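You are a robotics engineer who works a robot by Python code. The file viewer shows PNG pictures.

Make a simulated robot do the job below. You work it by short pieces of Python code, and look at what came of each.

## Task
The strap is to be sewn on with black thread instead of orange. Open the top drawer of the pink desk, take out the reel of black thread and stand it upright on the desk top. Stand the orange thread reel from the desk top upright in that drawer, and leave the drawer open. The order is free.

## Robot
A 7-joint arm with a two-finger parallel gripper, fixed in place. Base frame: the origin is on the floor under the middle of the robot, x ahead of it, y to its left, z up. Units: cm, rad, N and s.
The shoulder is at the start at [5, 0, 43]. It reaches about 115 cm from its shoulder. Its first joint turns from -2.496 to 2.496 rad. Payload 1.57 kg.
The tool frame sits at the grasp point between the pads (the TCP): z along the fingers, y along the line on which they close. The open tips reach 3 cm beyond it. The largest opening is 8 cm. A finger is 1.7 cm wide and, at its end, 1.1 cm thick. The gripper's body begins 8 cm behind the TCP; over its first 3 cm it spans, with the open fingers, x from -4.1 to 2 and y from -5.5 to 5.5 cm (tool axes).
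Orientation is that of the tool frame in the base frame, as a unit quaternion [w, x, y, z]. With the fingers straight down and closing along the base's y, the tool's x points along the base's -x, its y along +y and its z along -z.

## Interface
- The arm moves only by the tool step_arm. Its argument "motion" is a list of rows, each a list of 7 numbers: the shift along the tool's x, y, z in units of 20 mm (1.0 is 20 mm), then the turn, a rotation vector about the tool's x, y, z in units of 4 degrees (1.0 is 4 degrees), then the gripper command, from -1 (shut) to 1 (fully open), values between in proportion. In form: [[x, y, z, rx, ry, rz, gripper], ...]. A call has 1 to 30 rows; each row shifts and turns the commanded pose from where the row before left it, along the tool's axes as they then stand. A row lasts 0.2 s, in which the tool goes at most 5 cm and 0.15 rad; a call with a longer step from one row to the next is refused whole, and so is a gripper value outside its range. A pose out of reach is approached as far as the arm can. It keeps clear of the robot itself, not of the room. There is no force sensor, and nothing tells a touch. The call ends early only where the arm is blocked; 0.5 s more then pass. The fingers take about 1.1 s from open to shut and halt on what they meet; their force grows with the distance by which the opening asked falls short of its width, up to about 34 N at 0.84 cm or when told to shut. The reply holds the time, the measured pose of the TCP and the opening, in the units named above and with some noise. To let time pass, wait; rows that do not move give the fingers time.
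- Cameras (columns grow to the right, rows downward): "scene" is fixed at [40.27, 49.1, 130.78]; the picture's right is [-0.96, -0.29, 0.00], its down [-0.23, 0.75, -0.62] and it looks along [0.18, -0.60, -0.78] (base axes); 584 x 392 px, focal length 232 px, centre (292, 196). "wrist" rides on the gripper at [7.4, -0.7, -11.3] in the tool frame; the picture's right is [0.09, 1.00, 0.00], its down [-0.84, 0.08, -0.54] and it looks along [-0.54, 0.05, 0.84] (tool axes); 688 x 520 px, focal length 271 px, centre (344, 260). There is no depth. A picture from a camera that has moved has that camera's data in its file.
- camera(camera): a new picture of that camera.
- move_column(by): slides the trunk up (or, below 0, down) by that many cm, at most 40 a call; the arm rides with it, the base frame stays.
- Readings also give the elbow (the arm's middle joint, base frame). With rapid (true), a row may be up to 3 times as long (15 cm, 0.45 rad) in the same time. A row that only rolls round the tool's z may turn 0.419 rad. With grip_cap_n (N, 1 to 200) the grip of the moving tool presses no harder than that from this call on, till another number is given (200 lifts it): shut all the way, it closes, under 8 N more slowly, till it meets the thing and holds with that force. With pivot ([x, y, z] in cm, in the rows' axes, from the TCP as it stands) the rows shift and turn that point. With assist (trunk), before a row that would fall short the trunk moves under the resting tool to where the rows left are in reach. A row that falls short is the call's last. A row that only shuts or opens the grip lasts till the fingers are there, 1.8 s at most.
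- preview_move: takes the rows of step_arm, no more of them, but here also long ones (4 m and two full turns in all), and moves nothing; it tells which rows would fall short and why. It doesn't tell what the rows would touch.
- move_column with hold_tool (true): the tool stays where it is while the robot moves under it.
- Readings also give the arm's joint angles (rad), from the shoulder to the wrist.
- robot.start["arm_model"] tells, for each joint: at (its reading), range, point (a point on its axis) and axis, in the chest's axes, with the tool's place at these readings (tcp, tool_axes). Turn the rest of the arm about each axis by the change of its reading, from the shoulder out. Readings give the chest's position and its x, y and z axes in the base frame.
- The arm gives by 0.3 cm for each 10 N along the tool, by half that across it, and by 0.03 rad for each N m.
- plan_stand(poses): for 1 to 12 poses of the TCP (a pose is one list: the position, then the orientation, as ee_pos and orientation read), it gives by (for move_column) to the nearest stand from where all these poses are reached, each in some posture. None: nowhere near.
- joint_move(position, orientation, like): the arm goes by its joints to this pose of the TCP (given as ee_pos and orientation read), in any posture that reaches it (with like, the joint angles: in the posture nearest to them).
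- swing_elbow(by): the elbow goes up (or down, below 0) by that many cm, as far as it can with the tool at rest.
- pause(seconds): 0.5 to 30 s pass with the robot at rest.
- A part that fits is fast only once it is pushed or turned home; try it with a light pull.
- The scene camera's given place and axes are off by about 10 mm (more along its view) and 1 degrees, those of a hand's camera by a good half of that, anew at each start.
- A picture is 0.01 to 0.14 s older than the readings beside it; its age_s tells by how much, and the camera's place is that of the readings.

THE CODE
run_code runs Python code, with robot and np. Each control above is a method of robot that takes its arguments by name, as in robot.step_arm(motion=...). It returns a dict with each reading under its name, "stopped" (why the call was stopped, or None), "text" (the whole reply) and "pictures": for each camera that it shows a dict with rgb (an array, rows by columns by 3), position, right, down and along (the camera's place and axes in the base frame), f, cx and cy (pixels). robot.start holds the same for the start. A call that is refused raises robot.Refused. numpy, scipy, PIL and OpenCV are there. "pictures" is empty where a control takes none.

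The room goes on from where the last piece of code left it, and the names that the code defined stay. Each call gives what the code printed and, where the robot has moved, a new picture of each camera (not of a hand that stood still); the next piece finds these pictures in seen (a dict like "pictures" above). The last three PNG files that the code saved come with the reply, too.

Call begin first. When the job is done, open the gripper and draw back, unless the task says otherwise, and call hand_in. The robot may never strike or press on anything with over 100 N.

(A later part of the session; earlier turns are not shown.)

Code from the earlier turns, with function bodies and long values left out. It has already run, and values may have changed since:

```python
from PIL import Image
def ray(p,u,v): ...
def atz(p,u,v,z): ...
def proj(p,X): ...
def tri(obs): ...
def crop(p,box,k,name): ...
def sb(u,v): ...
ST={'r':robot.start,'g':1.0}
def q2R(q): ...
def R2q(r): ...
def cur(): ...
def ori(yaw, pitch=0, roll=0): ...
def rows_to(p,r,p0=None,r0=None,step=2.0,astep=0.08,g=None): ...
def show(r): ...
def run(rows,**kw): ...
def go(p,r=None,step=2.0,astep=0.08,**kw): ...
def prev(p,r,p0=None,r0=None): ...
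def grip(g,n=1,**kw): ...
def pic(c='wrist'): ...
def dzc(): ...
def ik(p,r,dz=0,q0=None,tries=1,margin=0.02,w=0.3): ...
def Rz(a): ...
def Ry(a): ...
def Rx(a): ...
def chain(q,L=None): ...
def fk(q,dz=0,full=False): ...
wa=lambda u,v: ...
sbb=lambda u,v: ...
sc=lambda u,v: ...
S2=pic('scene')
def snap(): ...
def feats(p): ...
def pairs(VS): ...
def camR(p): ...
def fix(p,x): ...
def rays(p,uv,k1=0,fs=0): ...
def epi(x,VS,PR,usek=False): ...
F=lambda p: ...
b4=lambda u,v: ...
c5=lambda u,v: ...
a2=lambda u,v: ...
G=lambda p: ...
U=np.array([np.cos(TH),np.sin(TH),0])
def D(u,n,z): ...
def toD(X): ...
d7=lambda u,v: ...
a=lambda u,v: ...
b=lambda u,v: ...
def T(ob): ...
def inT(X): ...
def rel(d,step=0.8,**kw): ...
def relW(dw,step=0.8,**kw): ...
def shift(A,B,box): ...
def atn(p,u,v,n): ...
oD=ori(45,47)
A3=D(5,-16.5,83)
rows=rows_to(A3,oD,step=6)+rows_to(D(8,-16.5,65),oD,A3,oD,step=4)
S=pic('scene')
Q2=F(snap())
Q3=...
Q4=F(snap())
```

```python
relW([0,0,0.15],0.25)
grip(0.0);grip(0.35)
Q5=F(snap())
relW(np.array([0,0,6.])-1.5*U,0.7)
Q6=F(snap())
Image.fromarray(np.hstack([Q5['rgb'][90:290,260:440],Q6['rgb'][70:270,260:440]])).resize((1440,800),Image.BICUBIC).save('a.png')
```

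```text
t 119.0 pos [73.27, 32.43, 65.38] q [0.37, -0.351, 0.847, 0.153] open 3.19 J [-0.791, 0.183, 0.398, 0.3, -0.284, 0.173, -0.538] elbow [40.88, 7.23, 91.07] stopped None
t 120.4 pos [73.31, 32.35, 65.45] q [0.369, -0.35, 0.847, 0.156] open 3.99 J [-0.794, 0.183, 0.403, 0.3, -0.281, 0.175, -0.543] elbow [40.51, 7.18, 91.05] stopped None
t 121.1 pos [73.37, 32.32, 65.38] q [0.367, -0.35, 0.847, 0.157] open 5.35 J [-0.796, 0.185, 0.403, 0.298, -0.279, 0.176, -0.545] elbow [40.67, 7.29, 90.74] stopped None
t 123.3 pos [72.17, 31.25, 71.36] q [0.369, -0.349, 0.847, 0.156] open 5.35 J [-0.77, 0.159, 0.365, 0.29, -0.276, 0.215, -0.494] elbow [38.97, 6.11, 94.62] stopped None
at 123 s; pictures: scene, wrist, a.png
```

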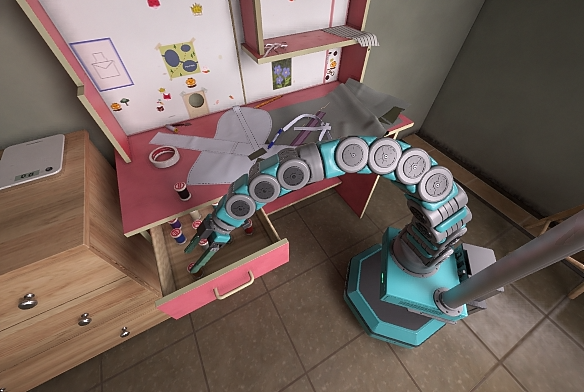

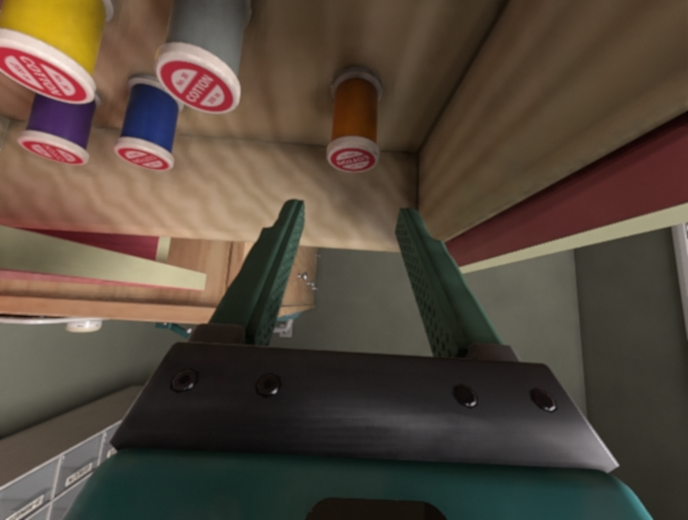

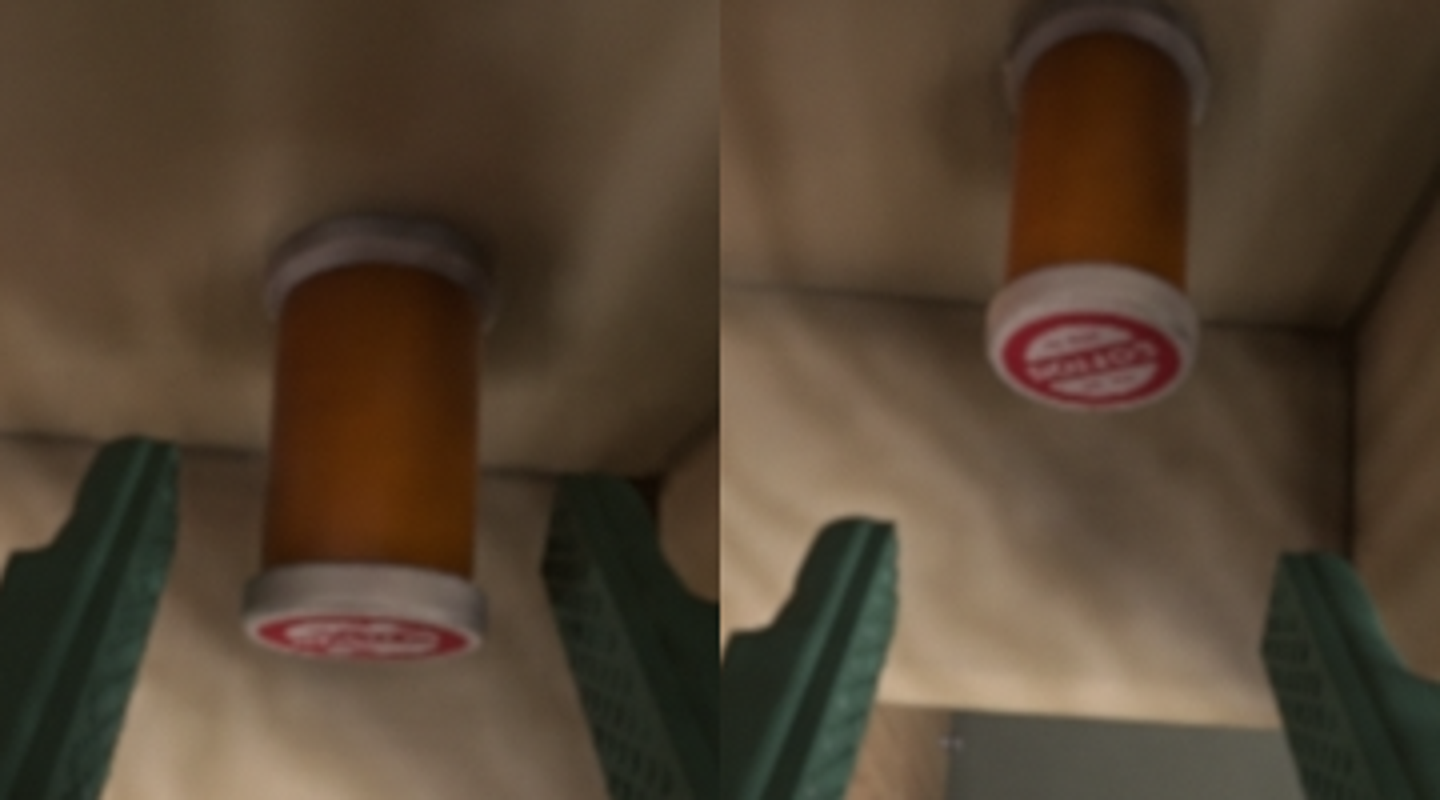

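```python
go(D(2,-16.5,84),oD,step=1.5)
ST['g']=1.0
prev([50,4,93],ori(10,40))
go([50,4,93],ori(10,40),step=2)
r=robot.pause(seconds=2);ST['r']=r
SE=pic('scene');WE=F(snap())
crop(SE,(110,60,370,330),4.5,'a.png')
crop(S2,(110,60,370,330),4.5,'b.png')
```

```text
t 125.5 pos [68.99, 27.99, 84.02] q [0.367, -0.353, 0.847, 0.153] open 5.35 J [-0.756, 0.119, 0.307, 0.239, -0.25, 0.323, -0.452] elbow [34.07, 4.04, 100.72] stopped None
  err [-0.12  0.01  0.02] ang 0.29
every row is in reach
t 129.6 pos [49.76, 4.02, 92.97] q [0.344, -0.081, 0.935, 0.028] open 7.97 J [-0.302, -0.079, 0.129, 0.377, -0.344, 0.389, 0.117] elbow [10.58, -5.49, 109.37] stopped None
  err [-0.24  0.02 -0.03] ang 0.46
at 132 s; pictures: scene, wrist, a.png, b.png
```

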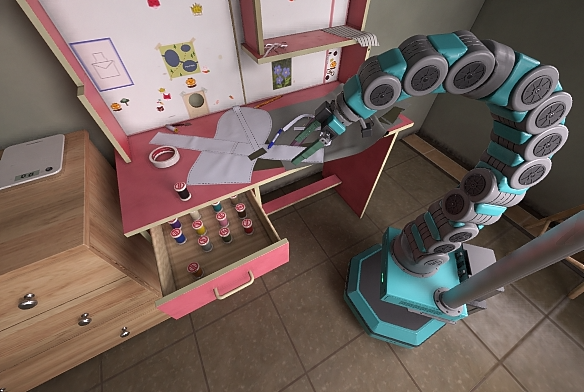

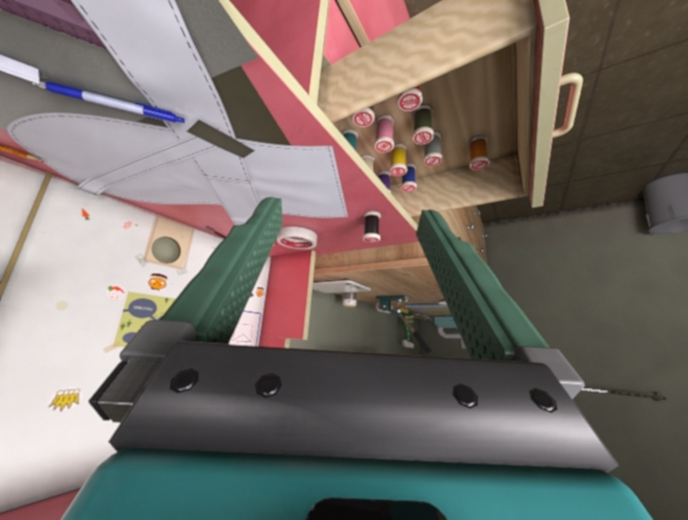

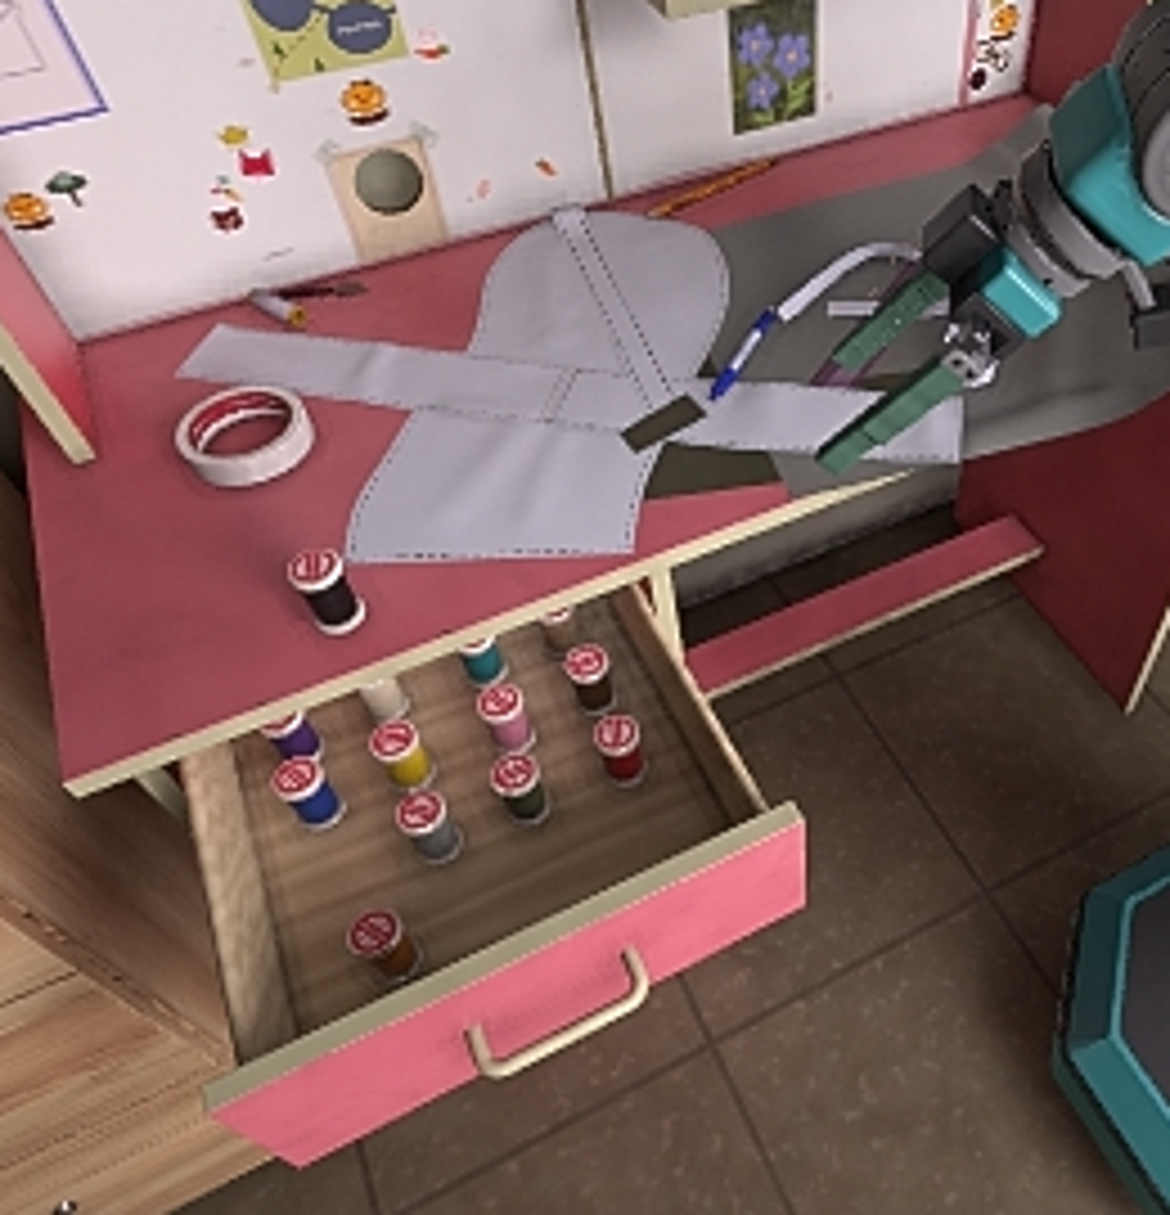

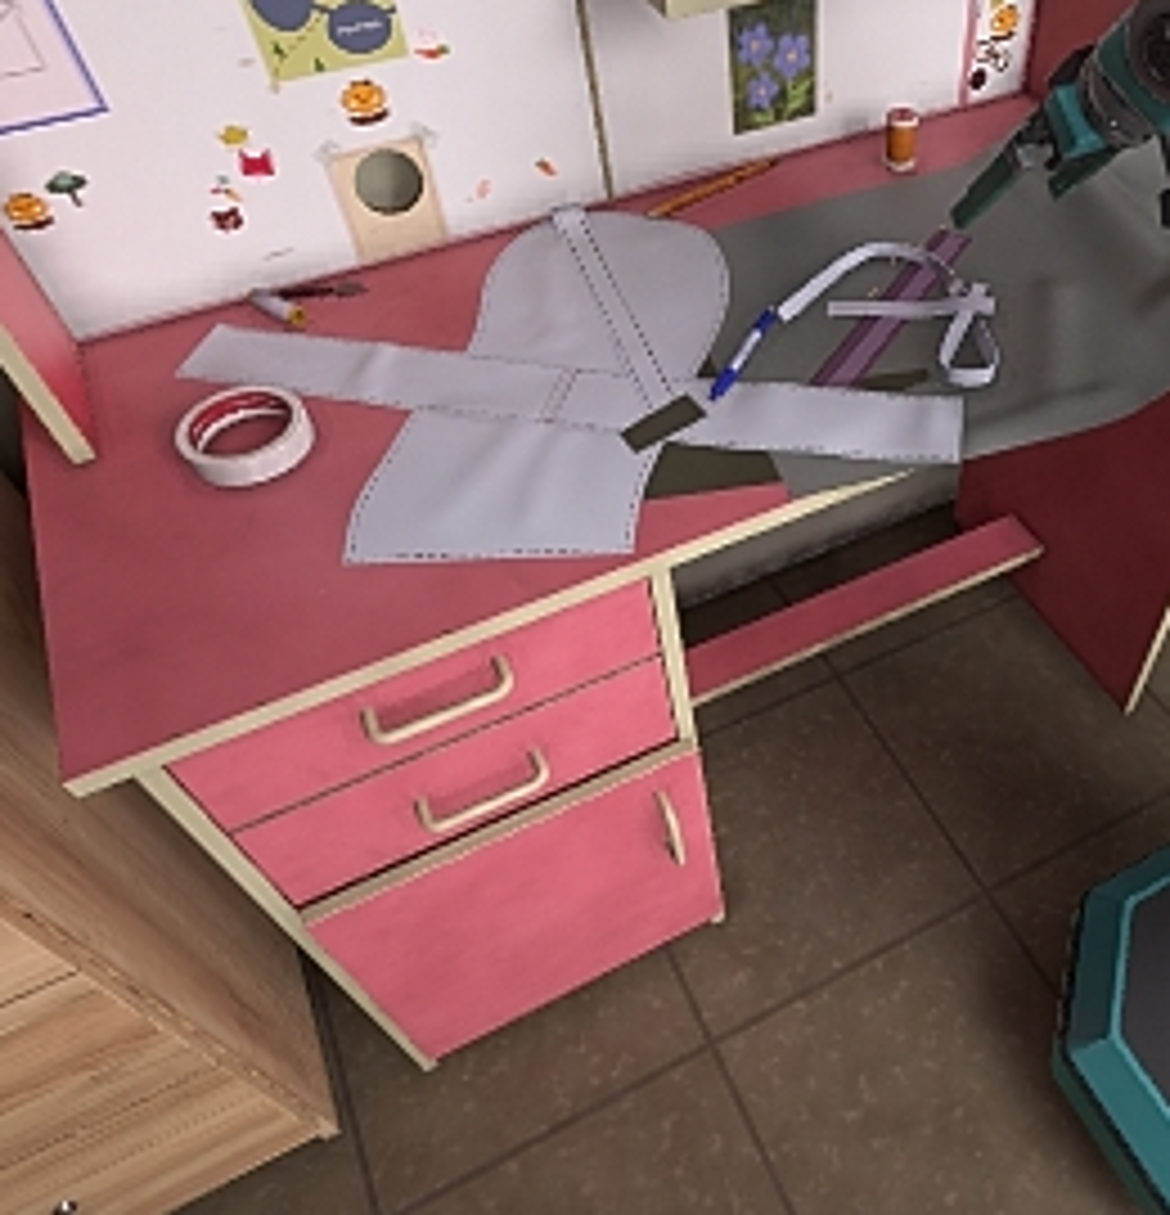

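Request:
hand_in()

```text
Handed in.
```

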